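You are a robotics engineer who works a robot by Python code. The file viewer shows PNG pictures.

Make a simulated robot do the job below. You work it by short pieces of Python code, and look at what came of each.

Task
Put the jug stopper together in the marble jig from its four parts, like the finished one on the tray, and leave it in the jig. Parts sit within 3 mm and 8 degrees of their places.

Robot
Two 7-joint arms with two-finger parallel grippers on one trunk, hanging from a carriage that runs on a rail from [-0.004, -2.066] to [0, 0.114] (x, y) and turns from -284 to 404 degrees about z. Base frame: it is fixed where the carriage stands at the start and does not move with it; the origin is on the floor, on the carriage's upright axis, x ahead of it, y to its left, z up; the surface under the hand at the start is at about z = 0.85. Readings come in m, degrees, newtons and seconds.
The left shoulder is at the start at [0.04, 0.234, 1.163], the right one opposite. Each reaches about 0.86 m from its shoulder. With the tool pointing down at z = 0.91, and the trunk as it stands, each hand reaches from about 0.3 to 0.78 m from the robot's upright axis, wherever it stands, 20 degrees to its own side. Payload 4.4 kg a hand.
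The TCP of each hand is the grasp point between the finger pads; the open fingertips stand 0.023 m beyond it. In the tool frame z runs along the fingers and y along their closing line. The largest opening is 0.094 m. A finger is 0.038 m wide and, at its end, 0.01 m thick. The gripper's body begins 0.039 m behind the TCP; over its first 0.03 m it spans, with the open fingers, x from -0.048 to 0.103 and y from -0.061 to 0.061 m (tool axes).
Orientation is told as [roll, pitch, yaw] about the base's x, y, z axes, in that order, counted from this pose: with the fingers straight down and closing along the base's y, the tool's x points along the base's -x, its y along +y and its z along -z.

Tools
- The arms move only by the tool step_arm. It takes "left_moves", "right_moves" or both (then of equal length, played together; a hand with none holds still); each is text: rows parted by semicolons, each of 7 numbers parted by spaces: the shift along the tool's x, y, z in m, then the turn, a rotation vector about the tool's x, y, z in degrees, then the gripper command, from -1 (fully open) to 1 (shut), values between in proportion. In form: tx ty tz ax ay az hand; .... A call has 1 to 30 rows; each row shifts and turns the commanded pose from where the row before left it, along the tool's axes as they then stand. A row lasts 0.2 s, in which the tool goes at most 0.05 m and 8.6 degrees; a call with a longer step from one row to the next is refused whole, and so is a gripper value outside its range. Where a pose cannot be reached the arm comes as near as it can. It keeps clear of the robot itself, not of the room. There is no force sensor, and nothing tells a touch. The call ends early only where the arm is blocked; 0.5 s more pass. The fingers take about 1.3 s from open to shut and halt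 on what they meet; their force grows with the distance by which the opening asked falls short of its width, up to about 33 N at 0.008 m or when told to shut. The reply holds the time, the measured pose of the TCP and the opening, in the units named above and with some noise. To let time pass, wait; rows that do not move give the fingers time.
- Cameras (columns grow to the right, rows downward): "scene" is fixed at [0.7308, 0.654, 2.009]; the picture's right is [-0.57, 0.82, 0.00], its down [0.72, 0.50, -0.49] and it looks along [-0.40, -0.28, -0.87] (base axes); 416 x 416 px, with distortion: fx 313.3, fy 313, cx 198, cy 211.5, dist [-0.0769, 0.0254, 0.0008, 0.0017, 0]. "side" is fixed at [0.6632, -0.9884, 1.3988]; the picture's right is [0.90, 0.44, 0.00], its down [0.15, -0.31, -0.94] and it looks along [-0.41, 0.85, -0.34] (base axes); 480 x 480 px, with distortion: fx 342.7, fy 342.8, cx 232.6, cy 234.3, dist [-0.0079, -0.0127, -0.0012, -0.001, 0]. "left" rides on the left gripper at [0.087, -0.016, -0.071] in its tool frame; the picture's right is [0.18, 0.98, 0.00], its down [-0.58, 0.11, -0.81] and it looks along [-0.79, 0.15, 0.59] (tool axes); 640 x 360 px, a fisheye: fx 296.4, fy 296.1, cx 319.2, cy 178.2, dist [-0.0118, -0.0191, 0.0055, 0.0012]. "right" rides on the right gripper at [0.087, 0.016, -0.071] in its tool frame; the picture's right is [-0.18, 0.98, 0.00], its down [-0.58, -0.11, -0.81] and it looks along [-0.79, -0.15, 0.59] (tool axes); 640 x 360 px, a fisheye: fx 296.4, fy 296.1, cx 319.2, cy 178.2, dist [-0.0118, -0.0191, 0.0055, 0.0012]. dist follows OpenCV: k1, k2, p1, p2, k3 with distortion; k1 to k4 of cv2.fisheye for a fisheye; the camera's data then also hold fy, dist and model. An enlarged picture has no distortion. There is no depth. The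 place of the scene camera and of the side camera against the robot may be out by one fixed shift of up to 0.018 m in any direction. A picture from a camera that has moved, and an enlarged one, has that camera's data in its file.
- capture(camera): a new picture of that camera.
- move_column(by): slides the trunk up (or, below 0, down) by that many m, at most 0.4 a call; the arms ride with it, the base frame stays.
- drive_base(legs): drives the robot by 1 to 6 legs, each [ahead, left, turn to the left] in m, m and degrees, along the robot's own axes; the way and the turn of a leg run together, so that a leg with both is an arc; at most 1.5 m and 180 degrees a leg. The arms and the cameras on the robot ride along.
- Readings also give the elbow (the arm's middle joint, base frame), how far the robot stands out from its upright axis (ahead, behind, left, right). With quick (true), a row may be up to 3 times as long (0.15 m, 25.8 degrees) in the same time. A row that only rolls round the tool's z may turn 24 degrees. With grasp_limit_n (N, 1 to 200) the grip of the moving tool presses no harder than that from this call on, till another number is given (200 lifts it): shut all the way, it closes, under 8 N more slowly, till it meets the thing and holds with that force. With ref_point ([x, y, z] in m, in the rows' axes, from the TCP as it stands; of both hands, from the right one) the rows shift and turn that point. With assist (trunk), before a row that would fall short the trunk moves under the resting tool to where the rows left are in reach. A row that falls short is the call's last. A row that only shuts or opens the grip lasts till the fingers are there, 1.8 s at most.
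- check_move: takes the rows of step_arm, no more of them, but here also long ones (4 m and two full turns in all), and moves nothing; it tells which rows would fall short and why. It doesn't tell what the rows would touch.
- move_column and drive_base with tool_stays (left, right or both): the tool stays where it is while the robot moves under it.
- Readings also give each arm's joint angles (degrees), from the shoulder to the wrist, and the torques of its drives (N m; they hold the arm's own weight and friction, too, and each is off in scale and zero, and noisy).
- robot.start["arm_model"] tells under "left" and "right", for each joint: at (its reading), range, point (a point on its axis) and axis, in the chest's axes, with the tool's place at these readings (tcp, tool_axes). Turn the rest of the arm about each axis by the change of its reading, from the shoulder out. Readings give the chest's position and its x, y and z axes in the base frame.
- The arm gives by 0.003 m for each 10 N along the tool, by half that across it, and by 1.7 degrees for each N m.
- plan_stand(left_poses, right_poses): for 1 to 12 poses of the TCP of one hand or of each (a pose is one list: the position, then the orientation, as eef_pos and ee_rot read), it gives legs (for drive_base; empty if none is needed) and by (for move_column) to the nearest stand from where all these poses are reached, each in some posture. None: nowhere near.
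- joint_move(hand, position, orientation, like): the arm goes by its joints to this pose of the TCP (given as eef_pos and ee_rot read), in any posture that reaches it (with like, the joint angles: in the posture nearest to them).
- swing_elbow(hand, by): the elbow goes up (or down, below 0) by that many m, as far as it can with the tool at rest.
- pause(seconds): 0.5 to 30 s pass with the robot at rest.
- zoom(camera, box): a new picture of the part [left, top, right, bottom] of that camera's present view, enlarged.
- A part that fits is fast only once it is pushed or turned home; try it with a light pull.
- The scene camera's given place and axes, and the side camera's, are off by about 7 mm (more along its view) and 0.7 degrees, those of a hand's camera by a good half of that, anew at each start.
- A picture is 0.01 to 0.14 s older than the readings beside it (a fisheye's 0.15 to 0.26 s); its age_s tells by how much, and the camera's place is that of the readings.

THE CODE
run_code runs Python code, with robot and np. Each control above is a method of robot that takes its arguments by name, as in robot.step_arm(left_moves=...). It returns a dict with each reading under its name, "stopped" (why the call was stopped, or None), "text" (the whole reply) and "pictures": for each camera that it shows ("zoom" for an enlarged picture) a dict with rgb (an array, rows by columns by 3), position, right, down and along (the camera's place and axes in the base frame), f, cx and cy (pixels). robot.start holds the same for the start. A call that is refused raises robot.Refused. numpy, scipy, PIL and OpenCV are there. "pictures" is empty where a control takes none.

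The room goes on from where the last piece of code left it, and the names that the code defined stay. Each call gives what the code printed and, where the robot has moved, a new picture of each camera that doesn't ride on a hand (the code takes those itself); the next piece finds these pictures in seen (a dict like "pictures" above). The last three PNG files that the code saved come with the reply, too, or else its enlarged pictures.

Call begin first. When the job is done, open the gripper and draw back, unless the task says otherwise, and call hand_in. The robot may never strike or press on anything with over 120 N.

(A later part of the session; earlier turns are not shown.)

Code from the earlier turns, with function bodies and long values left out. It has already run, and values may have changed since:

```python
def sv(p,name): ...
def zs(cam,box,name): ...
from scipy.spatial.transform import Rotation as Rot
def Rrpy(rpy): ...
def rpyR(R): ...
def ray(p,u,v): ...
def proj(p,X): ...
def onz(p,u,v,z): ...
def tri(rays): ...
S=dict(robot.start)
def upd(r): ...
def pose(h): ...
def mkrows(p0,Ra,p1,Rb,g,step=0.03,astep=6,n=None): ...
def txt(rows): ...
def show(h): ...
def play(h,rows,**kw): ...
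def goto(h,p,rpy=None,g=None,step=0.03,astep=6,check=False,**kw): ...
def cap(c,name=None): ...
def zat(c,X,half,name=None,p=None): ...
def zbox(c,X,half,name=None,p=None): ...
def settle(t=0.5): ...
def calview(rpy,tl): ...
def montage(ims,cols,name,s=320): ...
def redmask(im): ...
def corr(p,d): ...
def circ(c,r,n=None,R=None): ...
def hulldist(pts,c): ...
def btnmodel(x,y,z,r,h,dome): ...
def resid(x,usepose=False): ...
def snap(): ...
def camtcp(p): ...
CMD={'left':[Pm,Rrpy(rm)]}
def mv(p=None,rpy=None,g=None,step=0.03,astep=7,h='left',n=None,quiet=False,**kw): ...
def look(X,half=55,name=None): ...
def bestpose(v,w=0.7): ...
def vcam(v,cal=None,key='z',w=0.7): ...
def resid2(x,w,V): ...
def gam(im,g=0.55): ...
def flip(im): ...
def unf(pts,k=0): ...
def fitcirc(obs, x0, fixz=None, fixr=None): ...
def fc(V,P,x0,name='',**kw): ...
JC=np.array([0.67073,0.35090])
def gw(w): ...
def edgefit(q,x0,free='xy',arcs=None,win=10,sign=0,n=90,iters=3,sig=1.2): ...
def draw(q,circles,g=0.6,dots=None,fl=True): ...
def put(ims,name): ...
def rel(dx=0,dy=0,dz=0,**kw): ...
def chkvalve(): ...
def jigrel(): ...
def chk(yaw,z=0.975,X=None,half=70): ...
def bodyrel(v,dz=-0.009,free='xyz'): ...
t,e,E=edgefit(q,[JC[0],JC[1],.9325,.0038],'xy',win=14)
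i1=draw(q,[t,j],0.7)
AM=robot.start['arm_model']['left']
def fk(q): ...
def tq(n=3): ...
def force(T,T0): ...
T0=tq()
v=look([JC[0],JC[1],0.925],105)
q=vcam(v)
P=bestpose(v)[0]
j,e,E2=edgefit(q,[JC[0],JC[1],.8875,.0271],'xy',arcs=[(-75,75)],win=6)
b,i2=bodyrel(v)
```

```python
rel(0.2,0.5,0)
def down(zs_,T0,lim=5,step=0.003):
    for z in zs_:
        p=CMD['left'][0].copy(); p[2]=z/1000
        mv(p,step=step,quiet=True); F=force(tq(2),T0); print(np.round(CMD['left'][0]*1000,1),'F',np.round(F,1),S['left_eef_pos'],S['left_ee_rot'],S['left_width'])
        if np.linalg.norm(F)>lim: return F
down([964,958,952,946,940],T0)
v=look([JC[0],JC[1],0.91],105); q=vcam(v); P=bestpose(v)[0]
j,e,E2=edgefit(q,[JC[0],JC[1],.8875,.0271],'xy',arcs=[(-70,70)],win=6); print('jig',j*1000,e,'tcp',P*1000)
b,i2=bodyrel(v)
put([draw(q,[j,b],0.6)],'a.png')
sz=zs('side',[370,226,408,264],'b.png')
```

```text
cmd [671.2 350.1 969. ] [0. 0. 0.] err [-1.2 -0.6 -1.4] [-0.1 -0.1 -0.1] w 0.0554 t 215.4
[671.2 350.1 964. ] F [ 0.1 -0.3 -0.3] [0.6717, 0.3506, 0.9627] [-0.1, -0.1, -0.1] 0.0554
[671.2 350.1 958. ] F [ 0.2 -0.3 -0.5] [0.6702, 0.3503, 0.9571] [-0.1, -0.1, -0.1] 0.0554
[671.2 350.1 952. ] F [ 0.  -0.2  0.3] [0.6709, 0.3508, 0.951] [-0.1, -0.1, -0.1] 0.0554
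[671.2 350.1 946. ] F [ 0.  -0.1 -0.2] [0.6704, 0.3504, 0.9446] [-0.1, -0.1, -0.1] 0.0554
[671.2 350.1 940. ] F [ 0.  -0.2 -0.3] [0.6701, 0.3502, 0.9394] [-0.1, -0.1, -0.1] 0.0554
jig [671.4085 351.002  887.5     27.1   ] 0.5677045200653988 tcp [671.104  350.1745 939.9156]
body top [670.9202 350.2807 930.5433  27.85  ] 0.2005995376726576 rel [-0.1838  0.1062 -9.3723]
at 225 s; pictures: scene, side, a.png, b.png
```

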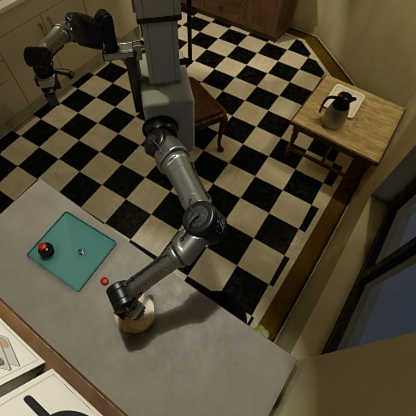

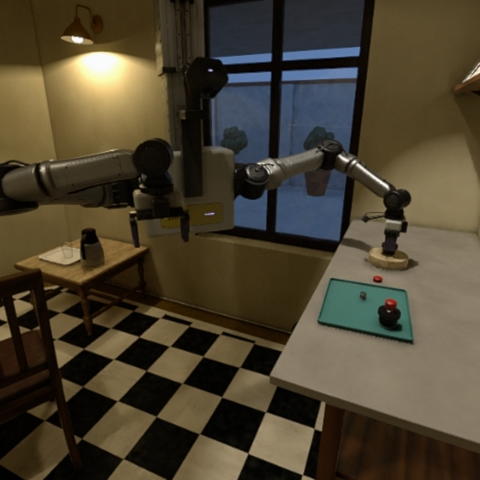

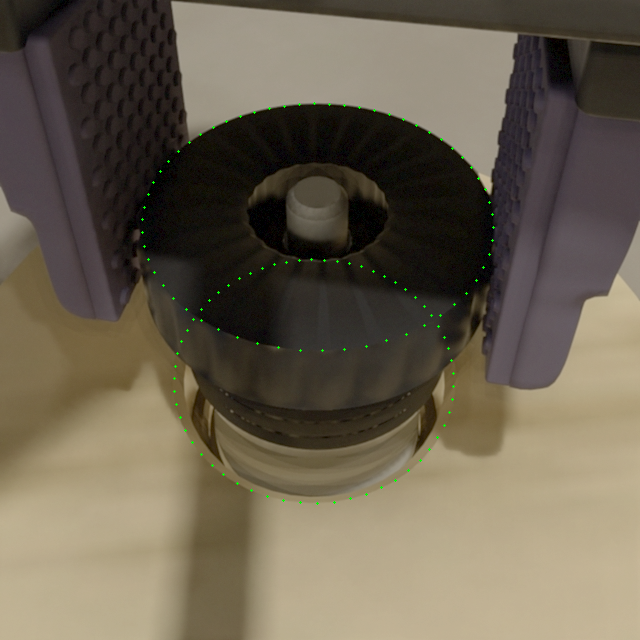

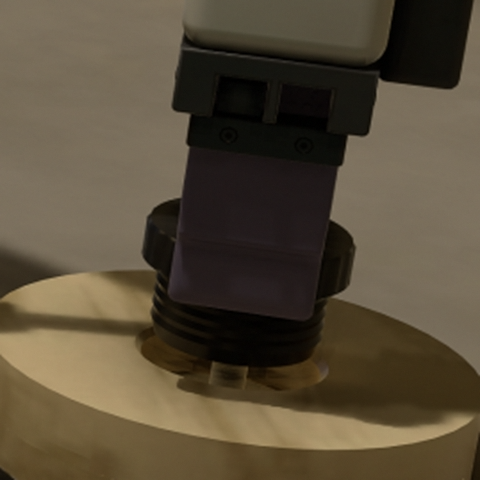

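```python
rel(0.2,0.4,0)
down([935,931,927,923,920,918.5,917.5,916.5,915.5],T0,lim=3.5,step=0.002)
v=look([JC[0],JC[1],0.905],105); q=vcam(v); P=bestpose(v)[0]
b,i2=bodyrel(v)
put([draw(q,[b],0.6)],'a.png')
sz=zs('side',[370,226,408,264],'b.png')
```

```text
cmd [671.4 350.5 940. ] [0. 0. 0.] err [-1.3 -0.3 -0.5] [-0.1 -0.1 -0.1] w 0.0554 t 225.6
[671.4 350.5 935. ] F [ 0.2 -0.2 -0.4] [0.671, 0.3505, 0.9342] [-0.1, -0.1, -0.1] 0.0554
[671.4 350.5 931. ] F [ 0.3 -0.3 -1. ] [0.6696, 0.3504, 0.9309] [-0.1, -0.1, -0.1] 0.0554
[671.4 350.5 927. ] F [ 0.2 -0.3 -1. ] [0.671, 0.3506, 0.9279] [-0.1, -0.1, -0.1] 0.0554
[671.4 350.5 923. ] F [ 0.2 -0.3 -0.2] [0.6705, 0.35, 0.9202] [-0.1, -0.1, -0.1] 0.0554
[671.4 350.5 920. ] F [ 0.3 -0.3 -0.3] [0.6717, 0.3501, 0.919] [-0.1, -0.1, -0.1] 0.0554
[671.4 350.5 918.5] F [ 0.2 -0.3  0.3] [0.6707, 0.3493, 0.9178] [-0.1, -0.1, -0.1] 0.0554
[671.4 350.5 917.5] F [-0.6 -0.4  2.8] [0.6709, 0.3494, 0.9178] [-0.1, -0.1, -0.1] 0.0554
[671.4 350.5 916.5] F [-1.1 -1.   4.9] [0.6712, 0.3496, 0.9177] [-0.2, -0.1, -0.1] 0.0554
body top [671.023  350.2954 907.5733  27.85  ] 0.26780591100062007 rel [-0.2881  0.0212 -9.1861]
at 239 s; pictures: scene, side, a.png, b.png
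```

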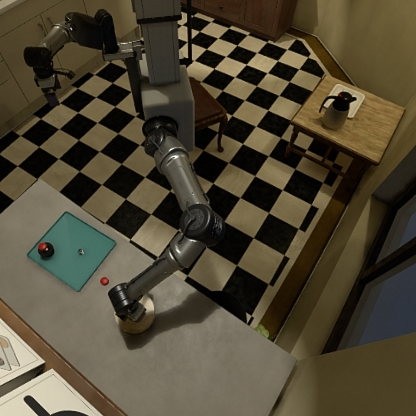

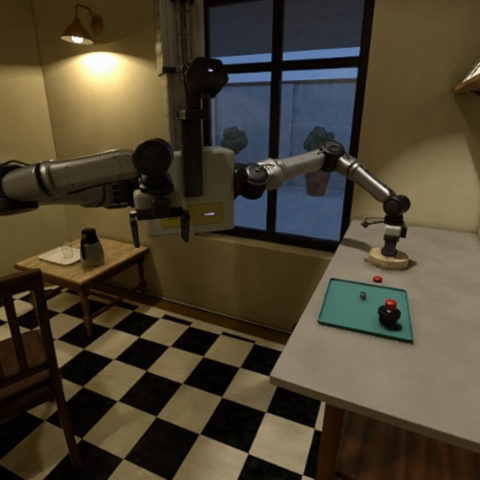

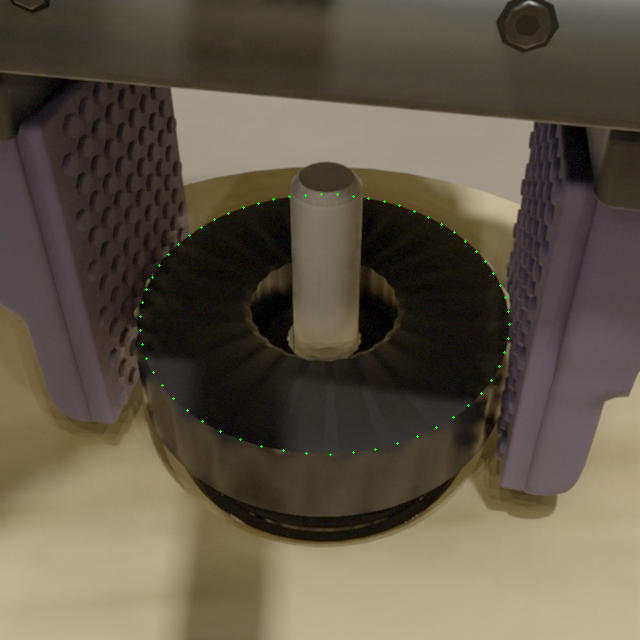

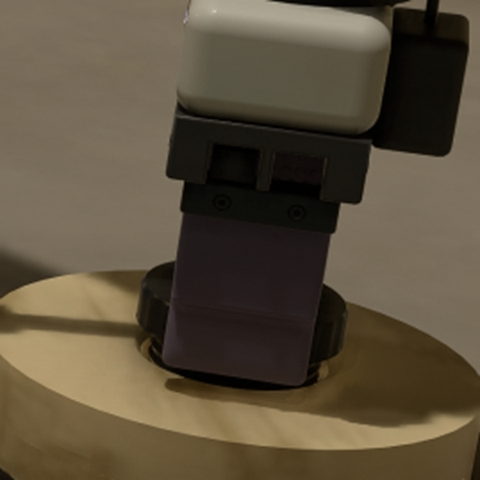

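```python
rel(0,0,1.3)
mv(g=gw(0.064)); mv(g=gw(0.08))
rel(0,0,30,step=0.01)
v=look([JC[0],JC[1],0.915],85); q=vcam(v); P=bestpose(v)[0]
b,e,E=edgefit(q,[JC[0],JC[1],.9083,.02785],'xyz',win=10,arcs=[(-160,-110),(110,160),(-70,70)]); print('body',b*1000,e)
t,e,E=edgefit(q,[b[0],b[1],b[2]+.0235,.0038],'yz',win=12); print('top',t*1000,e)
i1=draw(q,[b,t],0.6)
mv([JC[0],JC[1],1.0])
mv([0.6174,0.0213,0.98],g=gw(0.045))
mv([0.6174,0.0213,0.92]); mv([0.6174,0.0213,0.8905],step=0.01)
v=look([0.6174,0.0213,0.867],50); q=vcam(v); P=bestpose(v)[0]; print(P*1000)
put([i1,draw(q,[[P[0],P[1],.8758,.00904],[P[0],P[1],.856,.00904]],0.7)],'a.png'); sv(v['p'],'b.png'); vsp=v
```

```text
cmd [671.4 350.5 917.8] [0. 0. 0.] err [-0.7 -0.7 -0.1] [-0.1 -0.2 -0.1] w 0.0554 t 240.0
cmd [671.4 350.5 917.8] [0. 0. 0.] err [-0.1 -0.2 -0.2] [-0.1 -0.2 -0.1] w 0.0647 t 240.7
cmd [671.4 350.5 917.8] [0. 0. 0.] err [-0.  -0.1 -0.2] [-0.1 -0.2 -0.1] w 0.0806 t 241.5
cmd [671.4 350.5 947.8] [0. 0. 0.] err [ 0.3  0.6 -0.2] [-0.1 -0.2 -0.1] w 0.0806 t 242.7
body [671.1554 350.1918 909.6333  27.85  ] 0.18973987740437176
top [671.1554 350.0666 932.8146   3.8   ] 0.5321042836057296
cmd [ 670.7  350.9 1000. ] [0. 0. 0.] err [-0.5  0.5 -0.2] [-0.1 -0.2 -0.1] w 0.0806 t 244.0
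cmd [617.4  21.3 980. ] [0. 0. 0.] err [-1.  -0.9 -0.7] [ 0.2 -0.2  0.1] w 0.0455 t 246.9
cmd [617.4  21.3 920. ] [0. 0. 0.] err [-0.8 -0.7 -2.5] [ 0.2 -0.2  0.1] w 0.0455 t 247.6
cmd [617.4  21.3 890.5] [0. 0. 0.] err [ 0.7 -0.7 -1.1] [ 0.1 -0.1  0.1] w 0.0455 t 248.6
[617.7288  21.0494 890.1405]
at 249 s; pictures: scene, side, a.png, b.png
```

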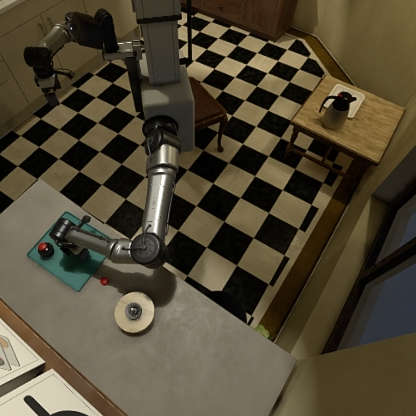

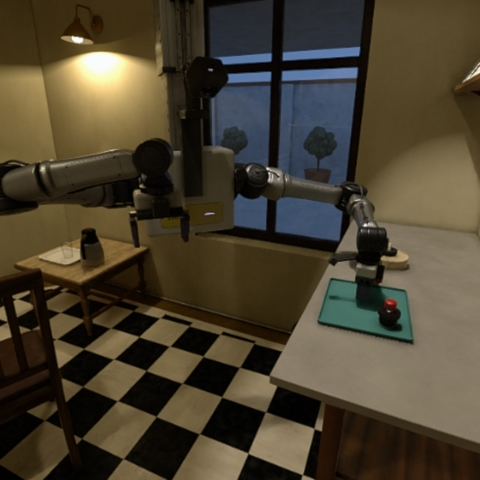

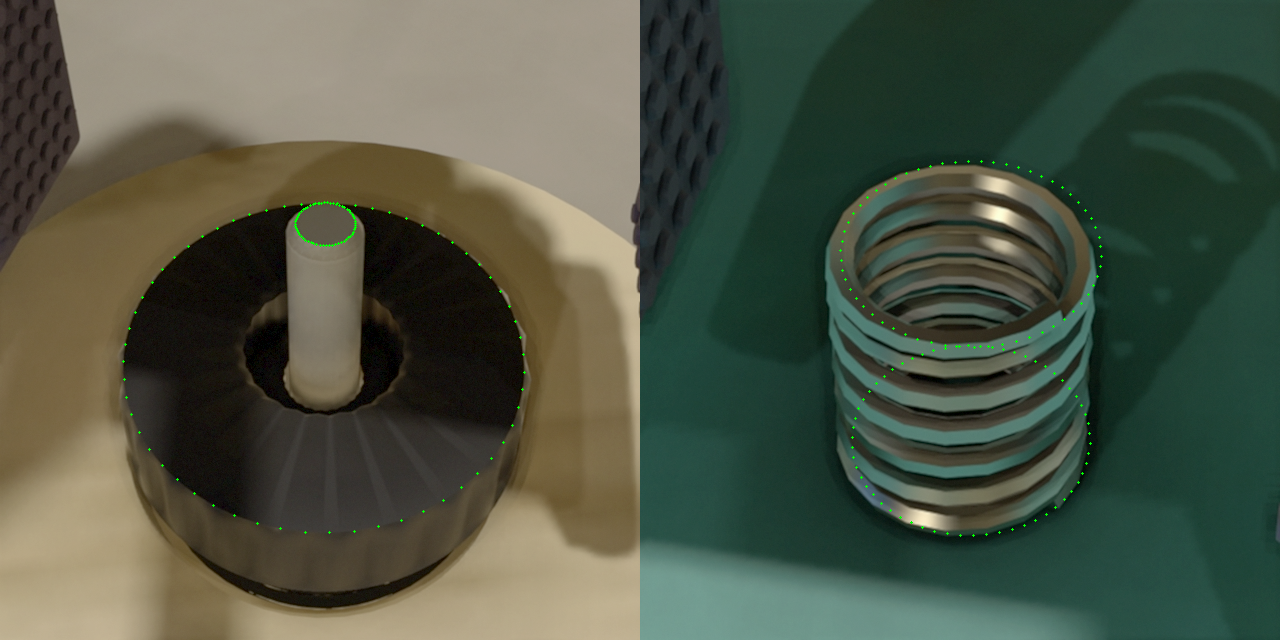

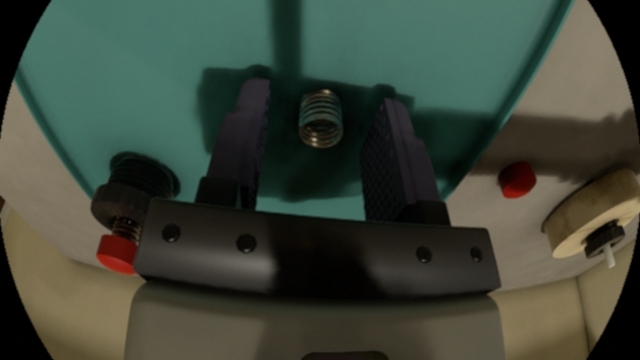

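```python
rel(0,0.75,0)
mv(g=gw(0.028),grasp_limit_n=7)
mv(g=1,grasp_limit_n=7)
def springview():
    v=look(CMD['left'][0]+[0,0,-0.023],50); q=vcam(v); P=bestpose(v)[0]
    return draw(q,[[P[0],P[1],P[2]-.0143,.00904],[P[0],P[1],P[2]-.034,.00904]],0.7)
i1=springview()
rel(0,0,15,step=0.005); mv([0.6174,0.022,0.98])
i2=springview()
put([i1,i2],'a.png')
pd_=cap('side'); zbox('side',CMD['left'][0]+[0.004,-0.008,-0.02],16,'b.png',p=pd_);
```

```text
cmd [617.4  22.  890.5] [0. 0. 0.] err [ 0.  -1.3 -0.3] [ 0.1 -0.2  0.1] w 0.0455 t 249.7
cmd [617.4  22.  890.5] [0. 0. 0.] err [-0.1 -1.4 -0.4] [ 0.1 -0.2  0.1] w 0.028 t 251.3
cmd [617.4  22.  890.5] [0. 0. 0.] err [-0.1 -1.4 -0.4] [ 0.1 -0.2  0.1] w 0.0181 t 252.5
cmd [617.4  22.  905.5] [0. 0. 0.] err [ 0.8 -0.8 -1.2] [ 0.1 -0.2  0.1] w 0.0181 t 254.1
cmd [617.4  22.  980. ] [0. 0. 0.] err [-0.3 -1.1 -0.7] [ 0.1 -0.2  0.1] w 0.0181 t 255.2
at 256 s; pictures: scene, side, a.png, b.png
```

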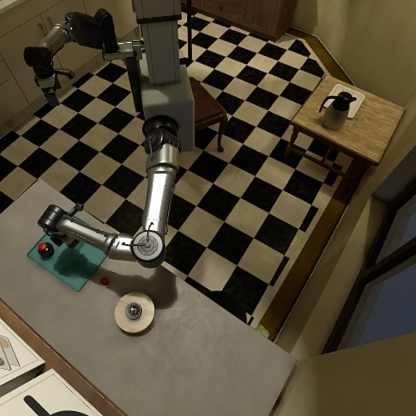

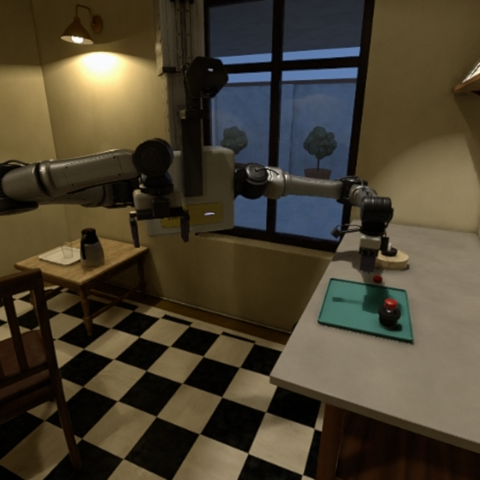

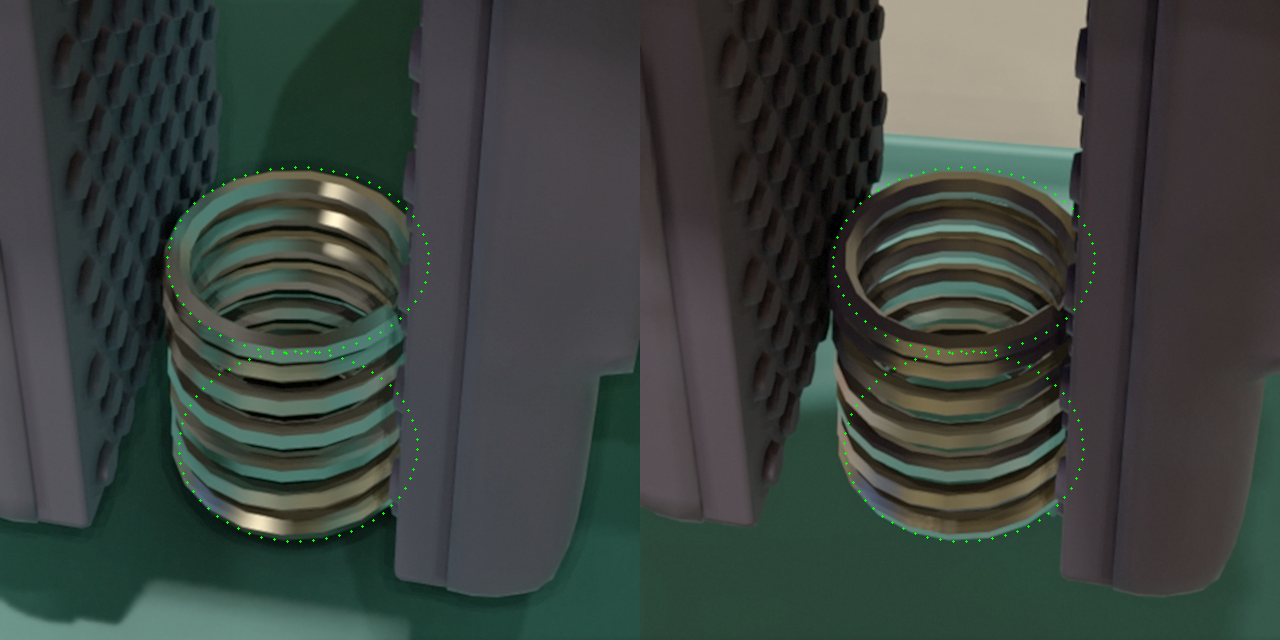

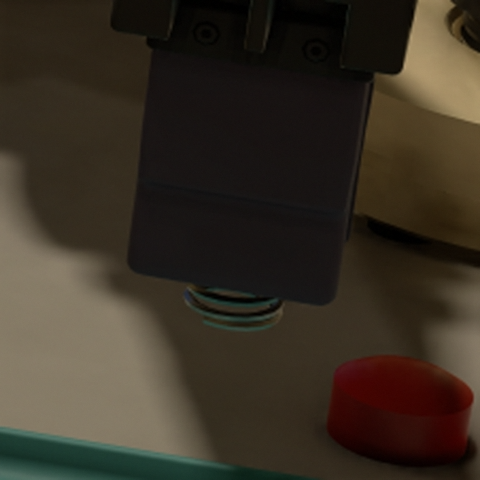

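```python
mv([0.63,0.1,1.0]); mv([0.6712,0.3503,1.0],step=0.025)
mv([0.6712,0.3503,0.973],step=0.01)
def target(half=85,name='a.png',extra=()):
    v=look([JC[0],JC[1],0.925],half); q=vcam(v); P=bestpose(v)[0]
    b,e,E=edgefit(q,[JC[0],JC[1],.909,.02785],'xyz',win=10,arcs=[(-115,115)]); print('body',b*1000,e,'rel',(b[:3]-P)*1000)
    b2,e,E=edgefit(q,[JC[0],JC[1],.909,.02785],'xy',win=10,arcs=[(-115,115)]); print('body',b2*1000,e,'rel',(b2[:3]-P)*1000)
    put([draw(q,[],0.6),draw(q,[b2,[b2[0],b2[1],.9325,.0038]]+[[P[0],P[1],P[2]+dz,r] for dz,r in extra],0.6,dots=E)],name)
    return v,b2[:3]-P
v,off=target(extra=[(-.034,.009)])
sz=zs('side',[374,228,406,260],'b.png')
```

```text
cmd [ 630.  100. 1000.] [0. 0. 0.] err [ 1.1 -0.6 -0.3] [ 0.1 -0.2  0.1] w 0.0181 t 256.8
cmd [ 671.2  350.3 1000. ] [0. 0. 0.] err [-0.4  0.3 -1.2] [ 0.1 -0.2  0.1] w 0.0181 t 259.6
cmd [671.2 350.3 973. ] [0. 0. 0.] err [-0.2  0.7 -0.4] [ 0.1 -0.2  0.2] w 0.0181 t 260.6
body [671.011  350.7914 910.3399  27.85  ] 0.3367608208961602 rel [ -0.124    0.3867 -62.4783]
body [671.5821 350.8511 909.      27.85  ] 1.0020123570090294 rel [  0.447    0.4464 -63.8181]
at 261 s; pictures: scene, side, a.png, b.png
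```

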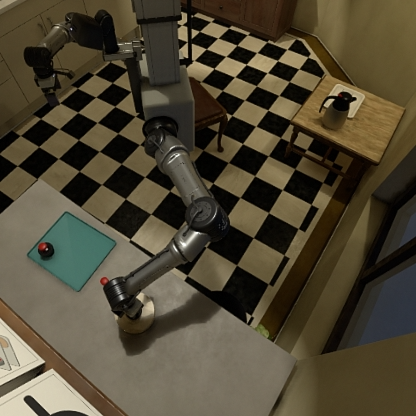

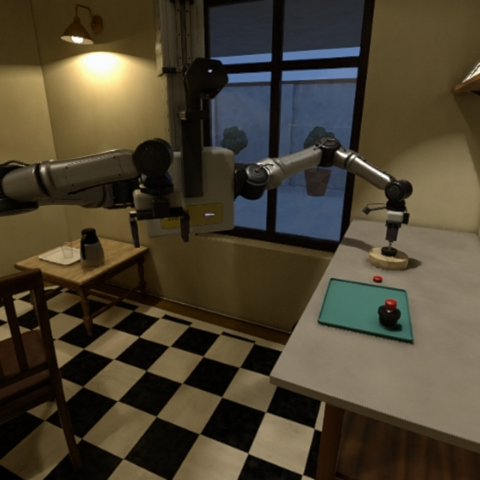

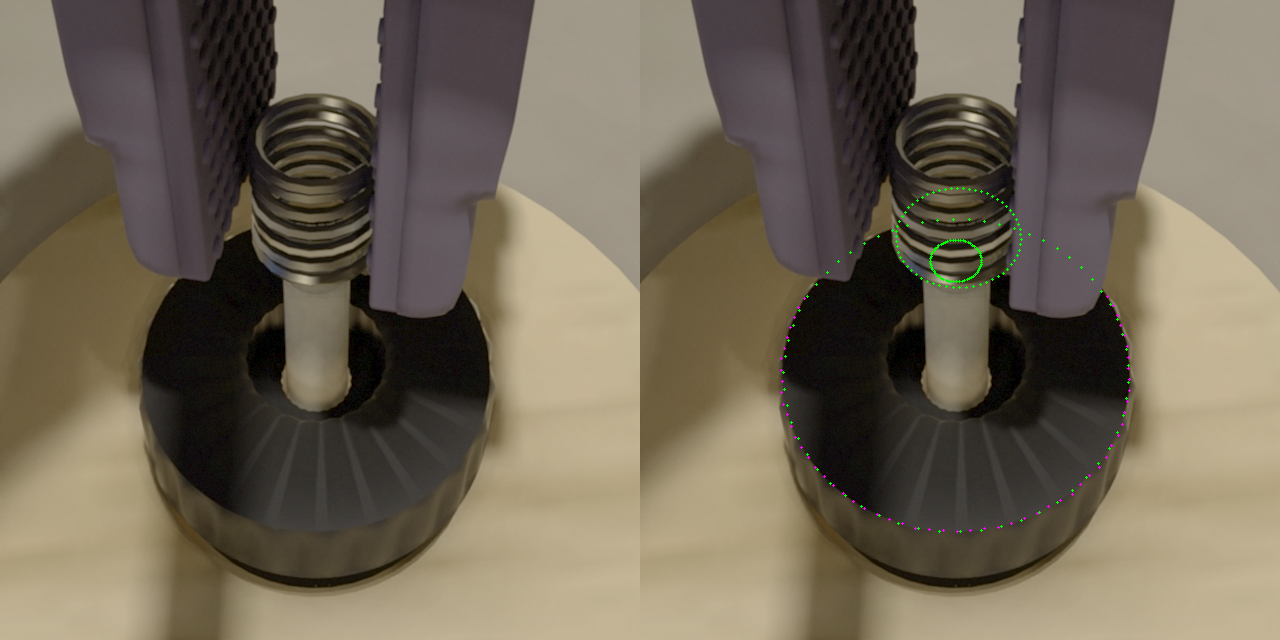

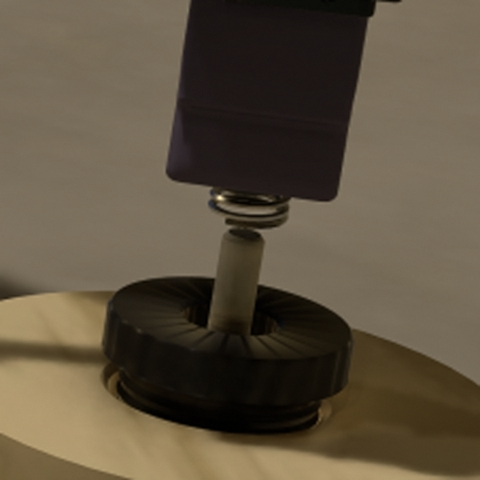

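```python
rel(0,0,-1,step=0.002); T0=tq()
down([967,962,955,948],T0,lim=3,step=0.002)
v,off=target(extra=[(-.034,.009)])
sz=zs('side',[374,228,406,260],'b.png')
```

```text
cmd [671.2 350.3 972. ] [0. 0. 0.] err [-0.7 -0.4 -0.1] [ 0.1 -0.2  0.1] w 0.0181 t 261.6
[671.2 350.3 967. ] F [ 0.2 -0.1 -1. ] [0.6707, 0.3503, 0.9655] [0.1, -0.2, 0.1] 0.0181
[671.2 350.3 962. ] F [ 0.2 -0.2 -0.9] [0.6709, 0.3489, 0.9611] [0.1, -0.2, 0.1] 0.0181
[671.2 350.3 955. ] F [0.1 0.1 0.1] [0.6701, 0.3508, 0.9527] [0.1, -0.2, 0.1] 0.0181
[671.2 350.3 948. ] F [-0.1  0.2 -0.2] [0.6706, 0.3505, 0.9467] [0.1, -0.2, 0.1] 0.0181
body [671.179  350.2507 910.365   27.85  ] 0.28241825991144004 rel [  0.1028  -0.1372 -37.3119]
body [671.874  350.2617 909.      27.85  ] 1.0252794898438322 rel [  0.7978  -0.1262 -38.6769]
at 272 s; pictures: scene, side, a.png, b.png
```

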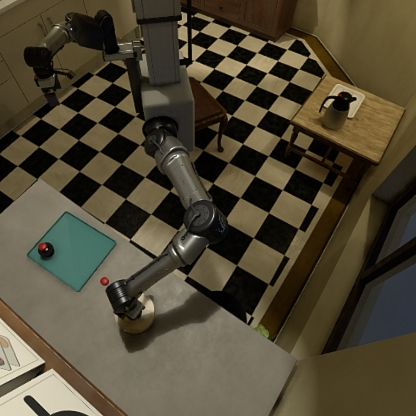

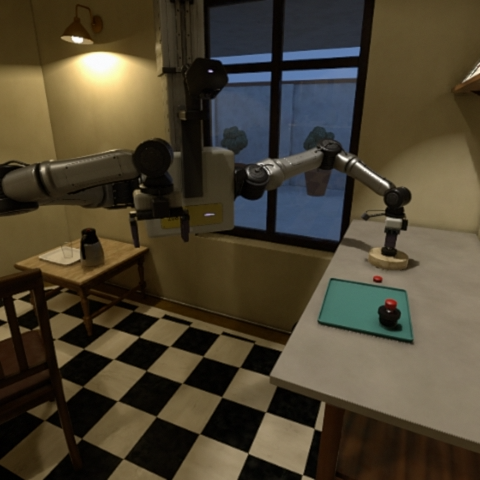

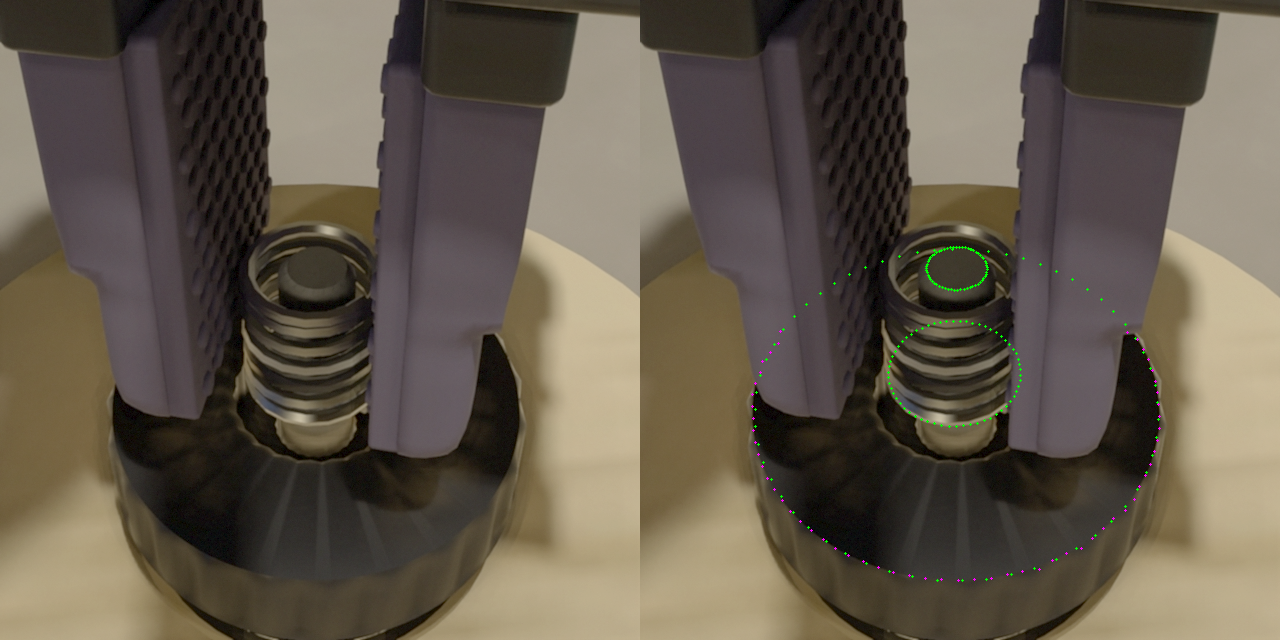

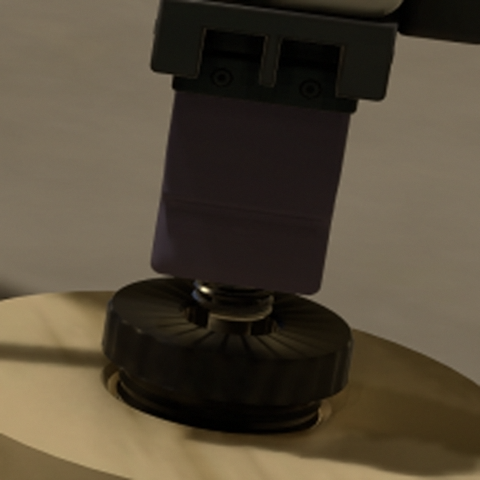

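```python
rel(0,-0.3,0)
down([944,941,938.5,937.5,936.5,935.5,934.7],T0,lim=2.2,step=0.0015)
v,off=target(extra=[(-.034,.009)])
sz=zs('side',[374,228,406,260],'b.png')
```

```text
cmd [671.2 350.  948. ] [0. 0. 0.] err [-0.6  0.5 -1.3] [ 0.1 -0.2  0.1] w 0.0181 t 271.9
[671.2 350.  944. ] F [-0.3  0.2  0.2] [0.6712, 0.3499, 0.9426] [0.1, -0.2, 0.1] 0.0181
[671.2 350.  941. ] F [ 0.   0.4 -0.2] [0.6719, 0.3507, 0.9394] [0.1, -0.2, 0.1] 0.0181
[671.2 350.  938.5] F [-0.1  0.2  0. ] [0.6698, 0.3511, 0.9374] [0.1, -0.2, 0.1] 0.0181
[671.2 350.  937.5] F [-0.2 -0.1  2.1] [0.67, 0.3512, 0.9371] [0.1, -0.2, 0.1] 0.0181
[671.2 350.  936.5] F [-0.8 -0.3  5.1] [0.6703, 0.3514, 0.937] [0.1, -0.2, 0.1] 0.0181
body [671.2736 350.2848 909.4877  27.85  ] 0.3556476806779702 rel [  0.158   -0.2087 -27.1502]
body [671.5231 350.3081 909.      27.85  ] 0.6522876061034407 rel [  0.4075  -0.1855 -27.6379]
at 281 s; pictures: scene, side, a.png, b.png
```

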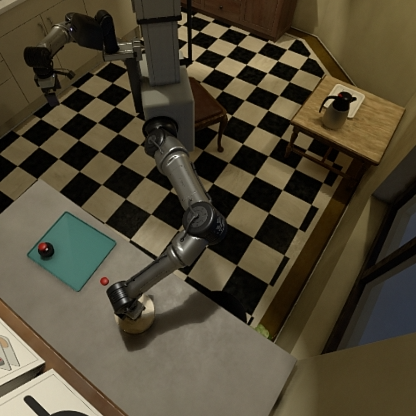

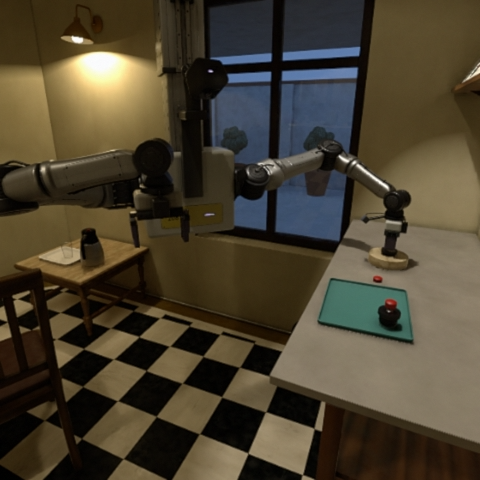

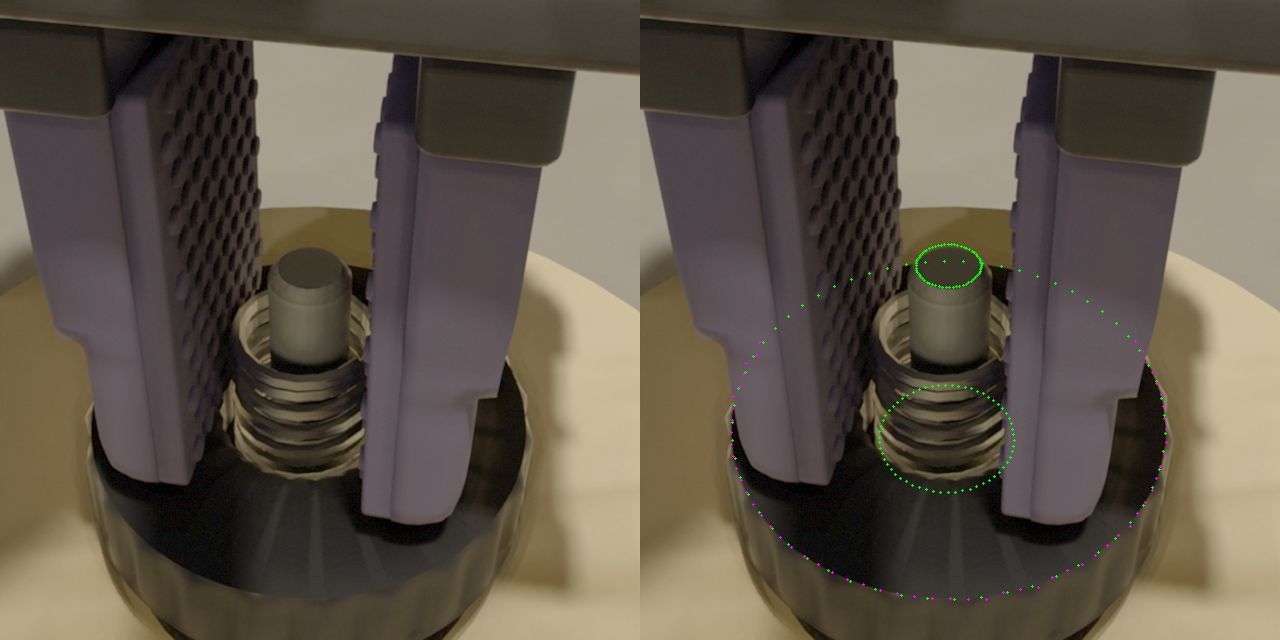

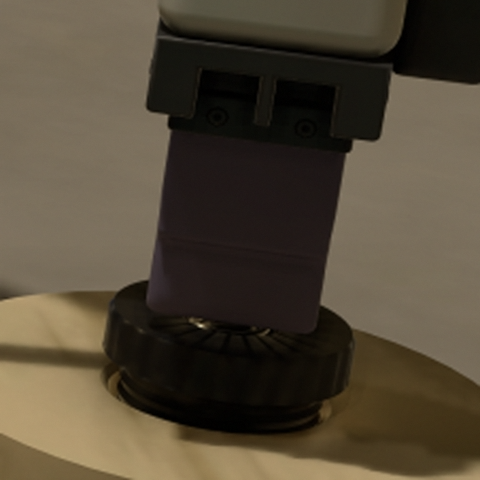

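```python
rel(0,0,1.4)
mv(g=gw(0.026)); mv(g=gw(0.05))
rel(0,0,25,step=0.01)
v,off=target(name='b.png')
sz=zs('side',[374,228,406,260],'c.png')
mv([JC[0],JC[1],1.0])
mv([0.6498,0.1766,0.98],g=gw(0.055))
mv([0.6498,0.1766,0.905]); mv([0.6498,0.1766,0.8765],step=0.01)
def btnrel(v,dz=-0.0137):
    q=vcam(v); P=bestpose(v)[0]
    b,e,E=edgefit(q,[P[0],P[1],P[2]+dz,.015],'xyz',win=14,arcs=[(-180,-100),(100,180),(-85,85)]); print('rim',b*1000,e,'rel',(b[:3]-P)*1000)
    b2,e,E2=edgefit(q,[b[0],b[1],b[2]-0.0128,.015],'z',win=10,arcs=[(-60,60)]); print('bottom',b2*1000,e,'rel',(b2[:3]-P)*1000)
    return b,b2,draw(q,[b,b2],0.55,dots=np.vstack([E,E2]))
v=look([0.6498,0.1766,0.857],60); b,b2,i1=btnrel(v); put([i1],'a.png')
```

```text
cmd [671.2 350.  937.9] [0. 0. 0.] err [-1.6  0.9 -0.8] [ 0.1 -0.2  0.1] w 0.0181 t 281.2
cmd [671.2 350.  937.9] [0. 0. 0.] err [-1.7  0.9 -0.8] [ 0.1 -0.2  0.1] w 0.0264 t 281.7
cmd [671.2 350.  937.9] [0. 0. 0.] err [-1.7  0.9 -0.8] [ 0.1 -0.2  0.1] w 0.0503 t 282.5
cmd [671.2 350.  962.9] [0. 0. 0.] err [-1.3  0.8 -1.3] [ 0.1 -0.2  0.1] w 0.0503 t 283.5
body [671.3156 350.2643 910.2796  27.85  ] 0.31803852555007156 rel [  0.4372   0.057  -52.2707]
body [671.9041 350.3286 909.      27.85  ] 0.8981210923310171 rel [  1.0257   0.1213 -53.5503]
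cmd [ 670.7  350.9 1000. ] [0. 0. 0.] err [-0.2  0.3 -2.1] [ 0.2 -0.2  0.1] w 0.0503 t 284.8
cmd [649.8 176.6 980. ] [0. 0. 0.] err [ 1.7 -0.1 -0.9] [ 0.3 -0.2  0.1] w 0.0554 t 286.5
cmd [649.8 176.6 905. ] [0. 0. 0.] err [-1.5  0.1 -1.9] [ 0.1 -0.2  0.1] w 0.0554 t 287.5
cmd [649.8 176.6 876.5] [0. 0. 0.] err [-1.5 -0.8 -0.1] [ 0.1 -0.2  0.1] w 0.0554 t 288.4
rim [649.8294 176.4507 863.2869  15.    ] 0.31131594021771175 rel [  0.4036  -0.0759 -13.2673]
bottom [649.8294 176.4507 850.2171  15.    ] 0.15492920274522087 rel [  0.4036  -0.0759 -26.3371]
at 289 s; pictures: scene, side, b.png, c.png, a.png
```

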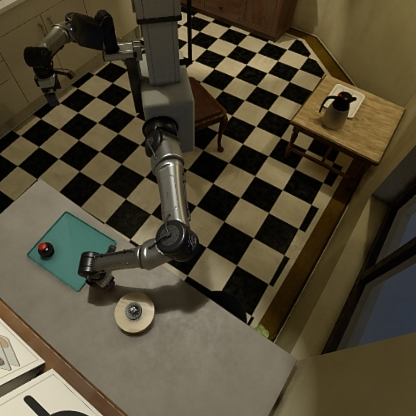

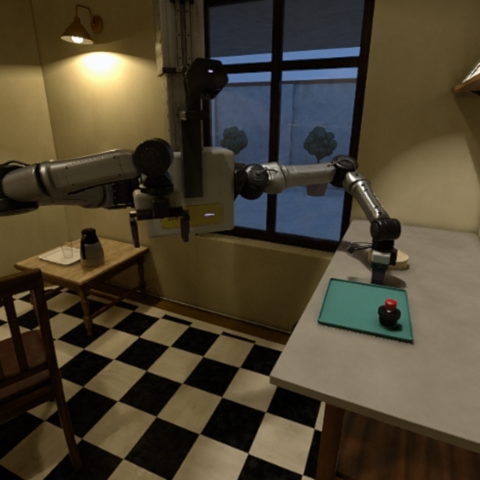

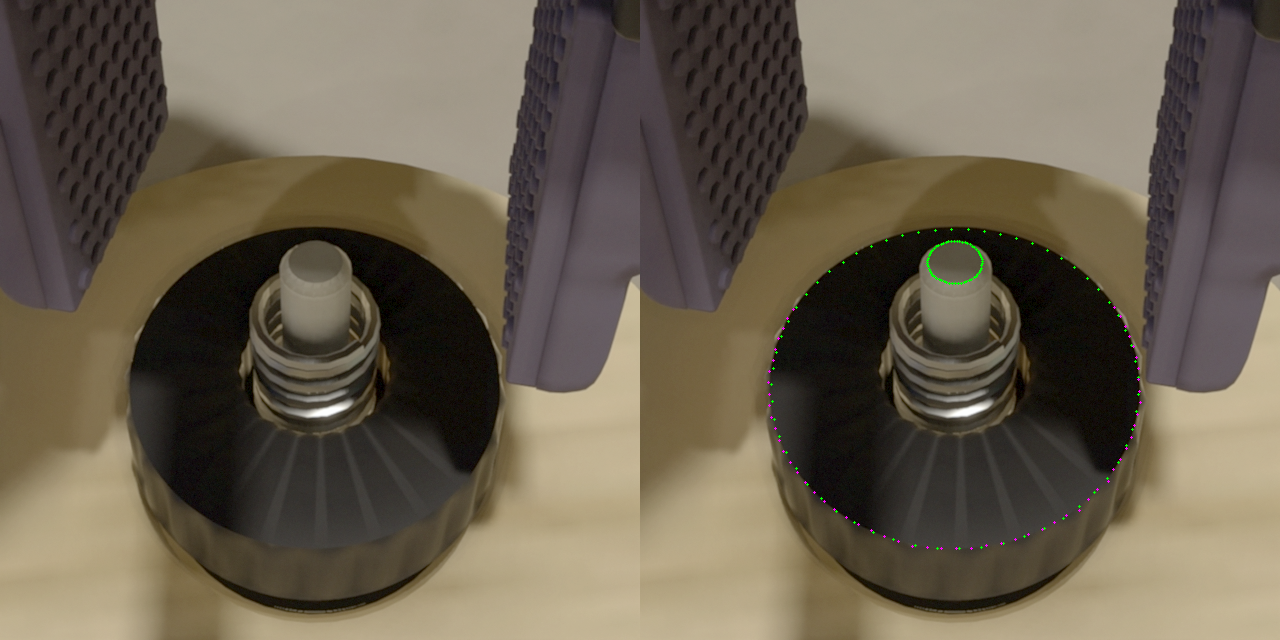

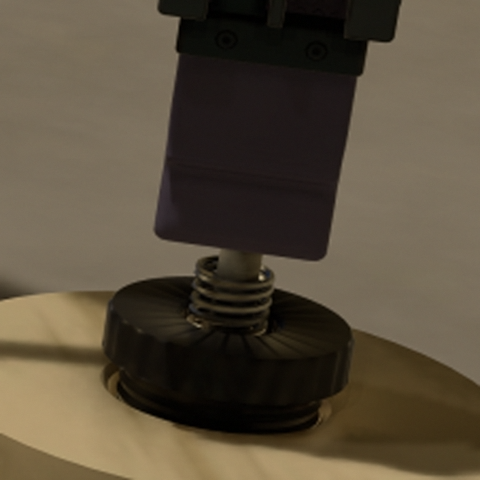

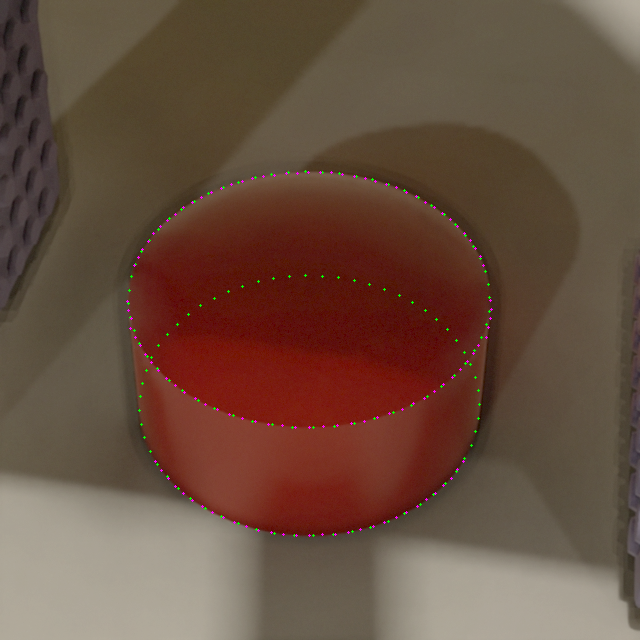

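```python
rel(0.3,0,-1.3)
mv(g=gw(0.038),grasp_limit_n=15)
mv(g=1,grasp_limit_n=15)
mv(g=1,grasp_limit_n=30)
def btnrel(v,dz=-0.012):
    q=vcam(v); P=bestpose(v)[0]
    b,e,E=edgefit(q,[P[0],P[1],P[2]+dz,.015],'xyz',win=10,arcs=[(-180,-125),(125,180),(-50,70)]); print('rim',b*1000,e,'rel',(b[:3]-P)*1000)
    b2,e,E2=edgefit(q,[b[0],b[1],b[2]-0.013,.015],'z',win=8,arcs=[(-45,45)]); print('bottom',b2*1000,e,'rel',(b2[:3]-P)*1000)
    return b,b2,draw(q,[b,b2],0.55,dots=np.vstack([E,E2]))
v=look(CMD['left'][0]+[0,0,-0.018],60); b,b2,i1=btnrel(v)
rel(0,0,15,step=0.005); mv([0.65,0.177,0.99])
mv([0.6714,0.3502,0.99],step=0.025); mv([0.6714,0.3502,0.965],step=0.01)
v,off=target(name='b.png')
b,b2,i2=btnrel(v)
put([i1,i2],'a.png')
sz=zs('side',[374,228,406,260],'c.png')
```

```text
cmd [650.1 176.6 875.2] [0. 0. 0.] err [ 0.3 -0.2 -1.7] [ 0.1 -0.2  0.1] w 0.0554 t 289.3
cmd [650.1 176.6 875.2] [0. 0. 0.] err [ 0.3 -0.2 -1.8] [ 0.1 -0.2  0.1] w 0.0397 t 290.7
cmd [650.1 176.6 875.2] [0. 0. 0.] err [-0.5  0.7 -2.5] [ 0.1 -0.2  0.1] w 0.0292 t 292.0
cmd [650.1 176.6 875.2] [0. 0. 0.] err [-0.7  0.6 -1.9] [ 0.1 -0.2  0.1] w 0.0288 t 292.4
rim [650.4722 176.8469 863.5337  15.    ] 0.16156399871953367 rel [  0.5314   0.2652 -11.1898]
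bottom [650.4722 176.8469 850.3976  15.    ] 0.24174844685307378 rel [  0.5314   0.2652 -24.3259]
cmd [650.1 176.6 890.2] [0. 0. 0.] err [ 1.4 -0.1 -0.4] [ 0.1 -0.3  0.1] w 0.0288 t 294.0
cmd [650. 177. 990.] [0. 0. 0.] err [-1.3 -1.1  1.2] [ 0.1 -0.2  0.1] w 0.0288 t 295.3
cmd [671.4 350.2 990. ] [0. 0. 0.] err [-0.5 -0.7 -1.2] [ 0.1 -0.2  0.1] w 0.0288 t 297.2
cmd [671.4 350.2 965. ] [0. 0. 0.] err [ 0.3  0.2 -2.1] [ 0.2 -0.2  0.1] w 0.0288 t 298.1
body [671.1954 351.0359 910.5995  27.85  ] 0.34680622717882426 rel [ -0.1704   0.8464 -54.0707]
body [671.863  351.2841 909.      27.85  ] 1.0206869647200394 rel [  0.4972   1.0946 -55.6702]
rim [672.1716 350.5214 953.2074  15.    ] 0.22111766596445015 rel [  0.8058   0.3319 -11.4629]
bottom [672.1716 350.5214 939.8588  15.    ] 0.5099457184940233 rel [  0.8058   0.3319 -24.8114]
at 299 s; pictures: scene, side, b.png, a.png, c.png
```

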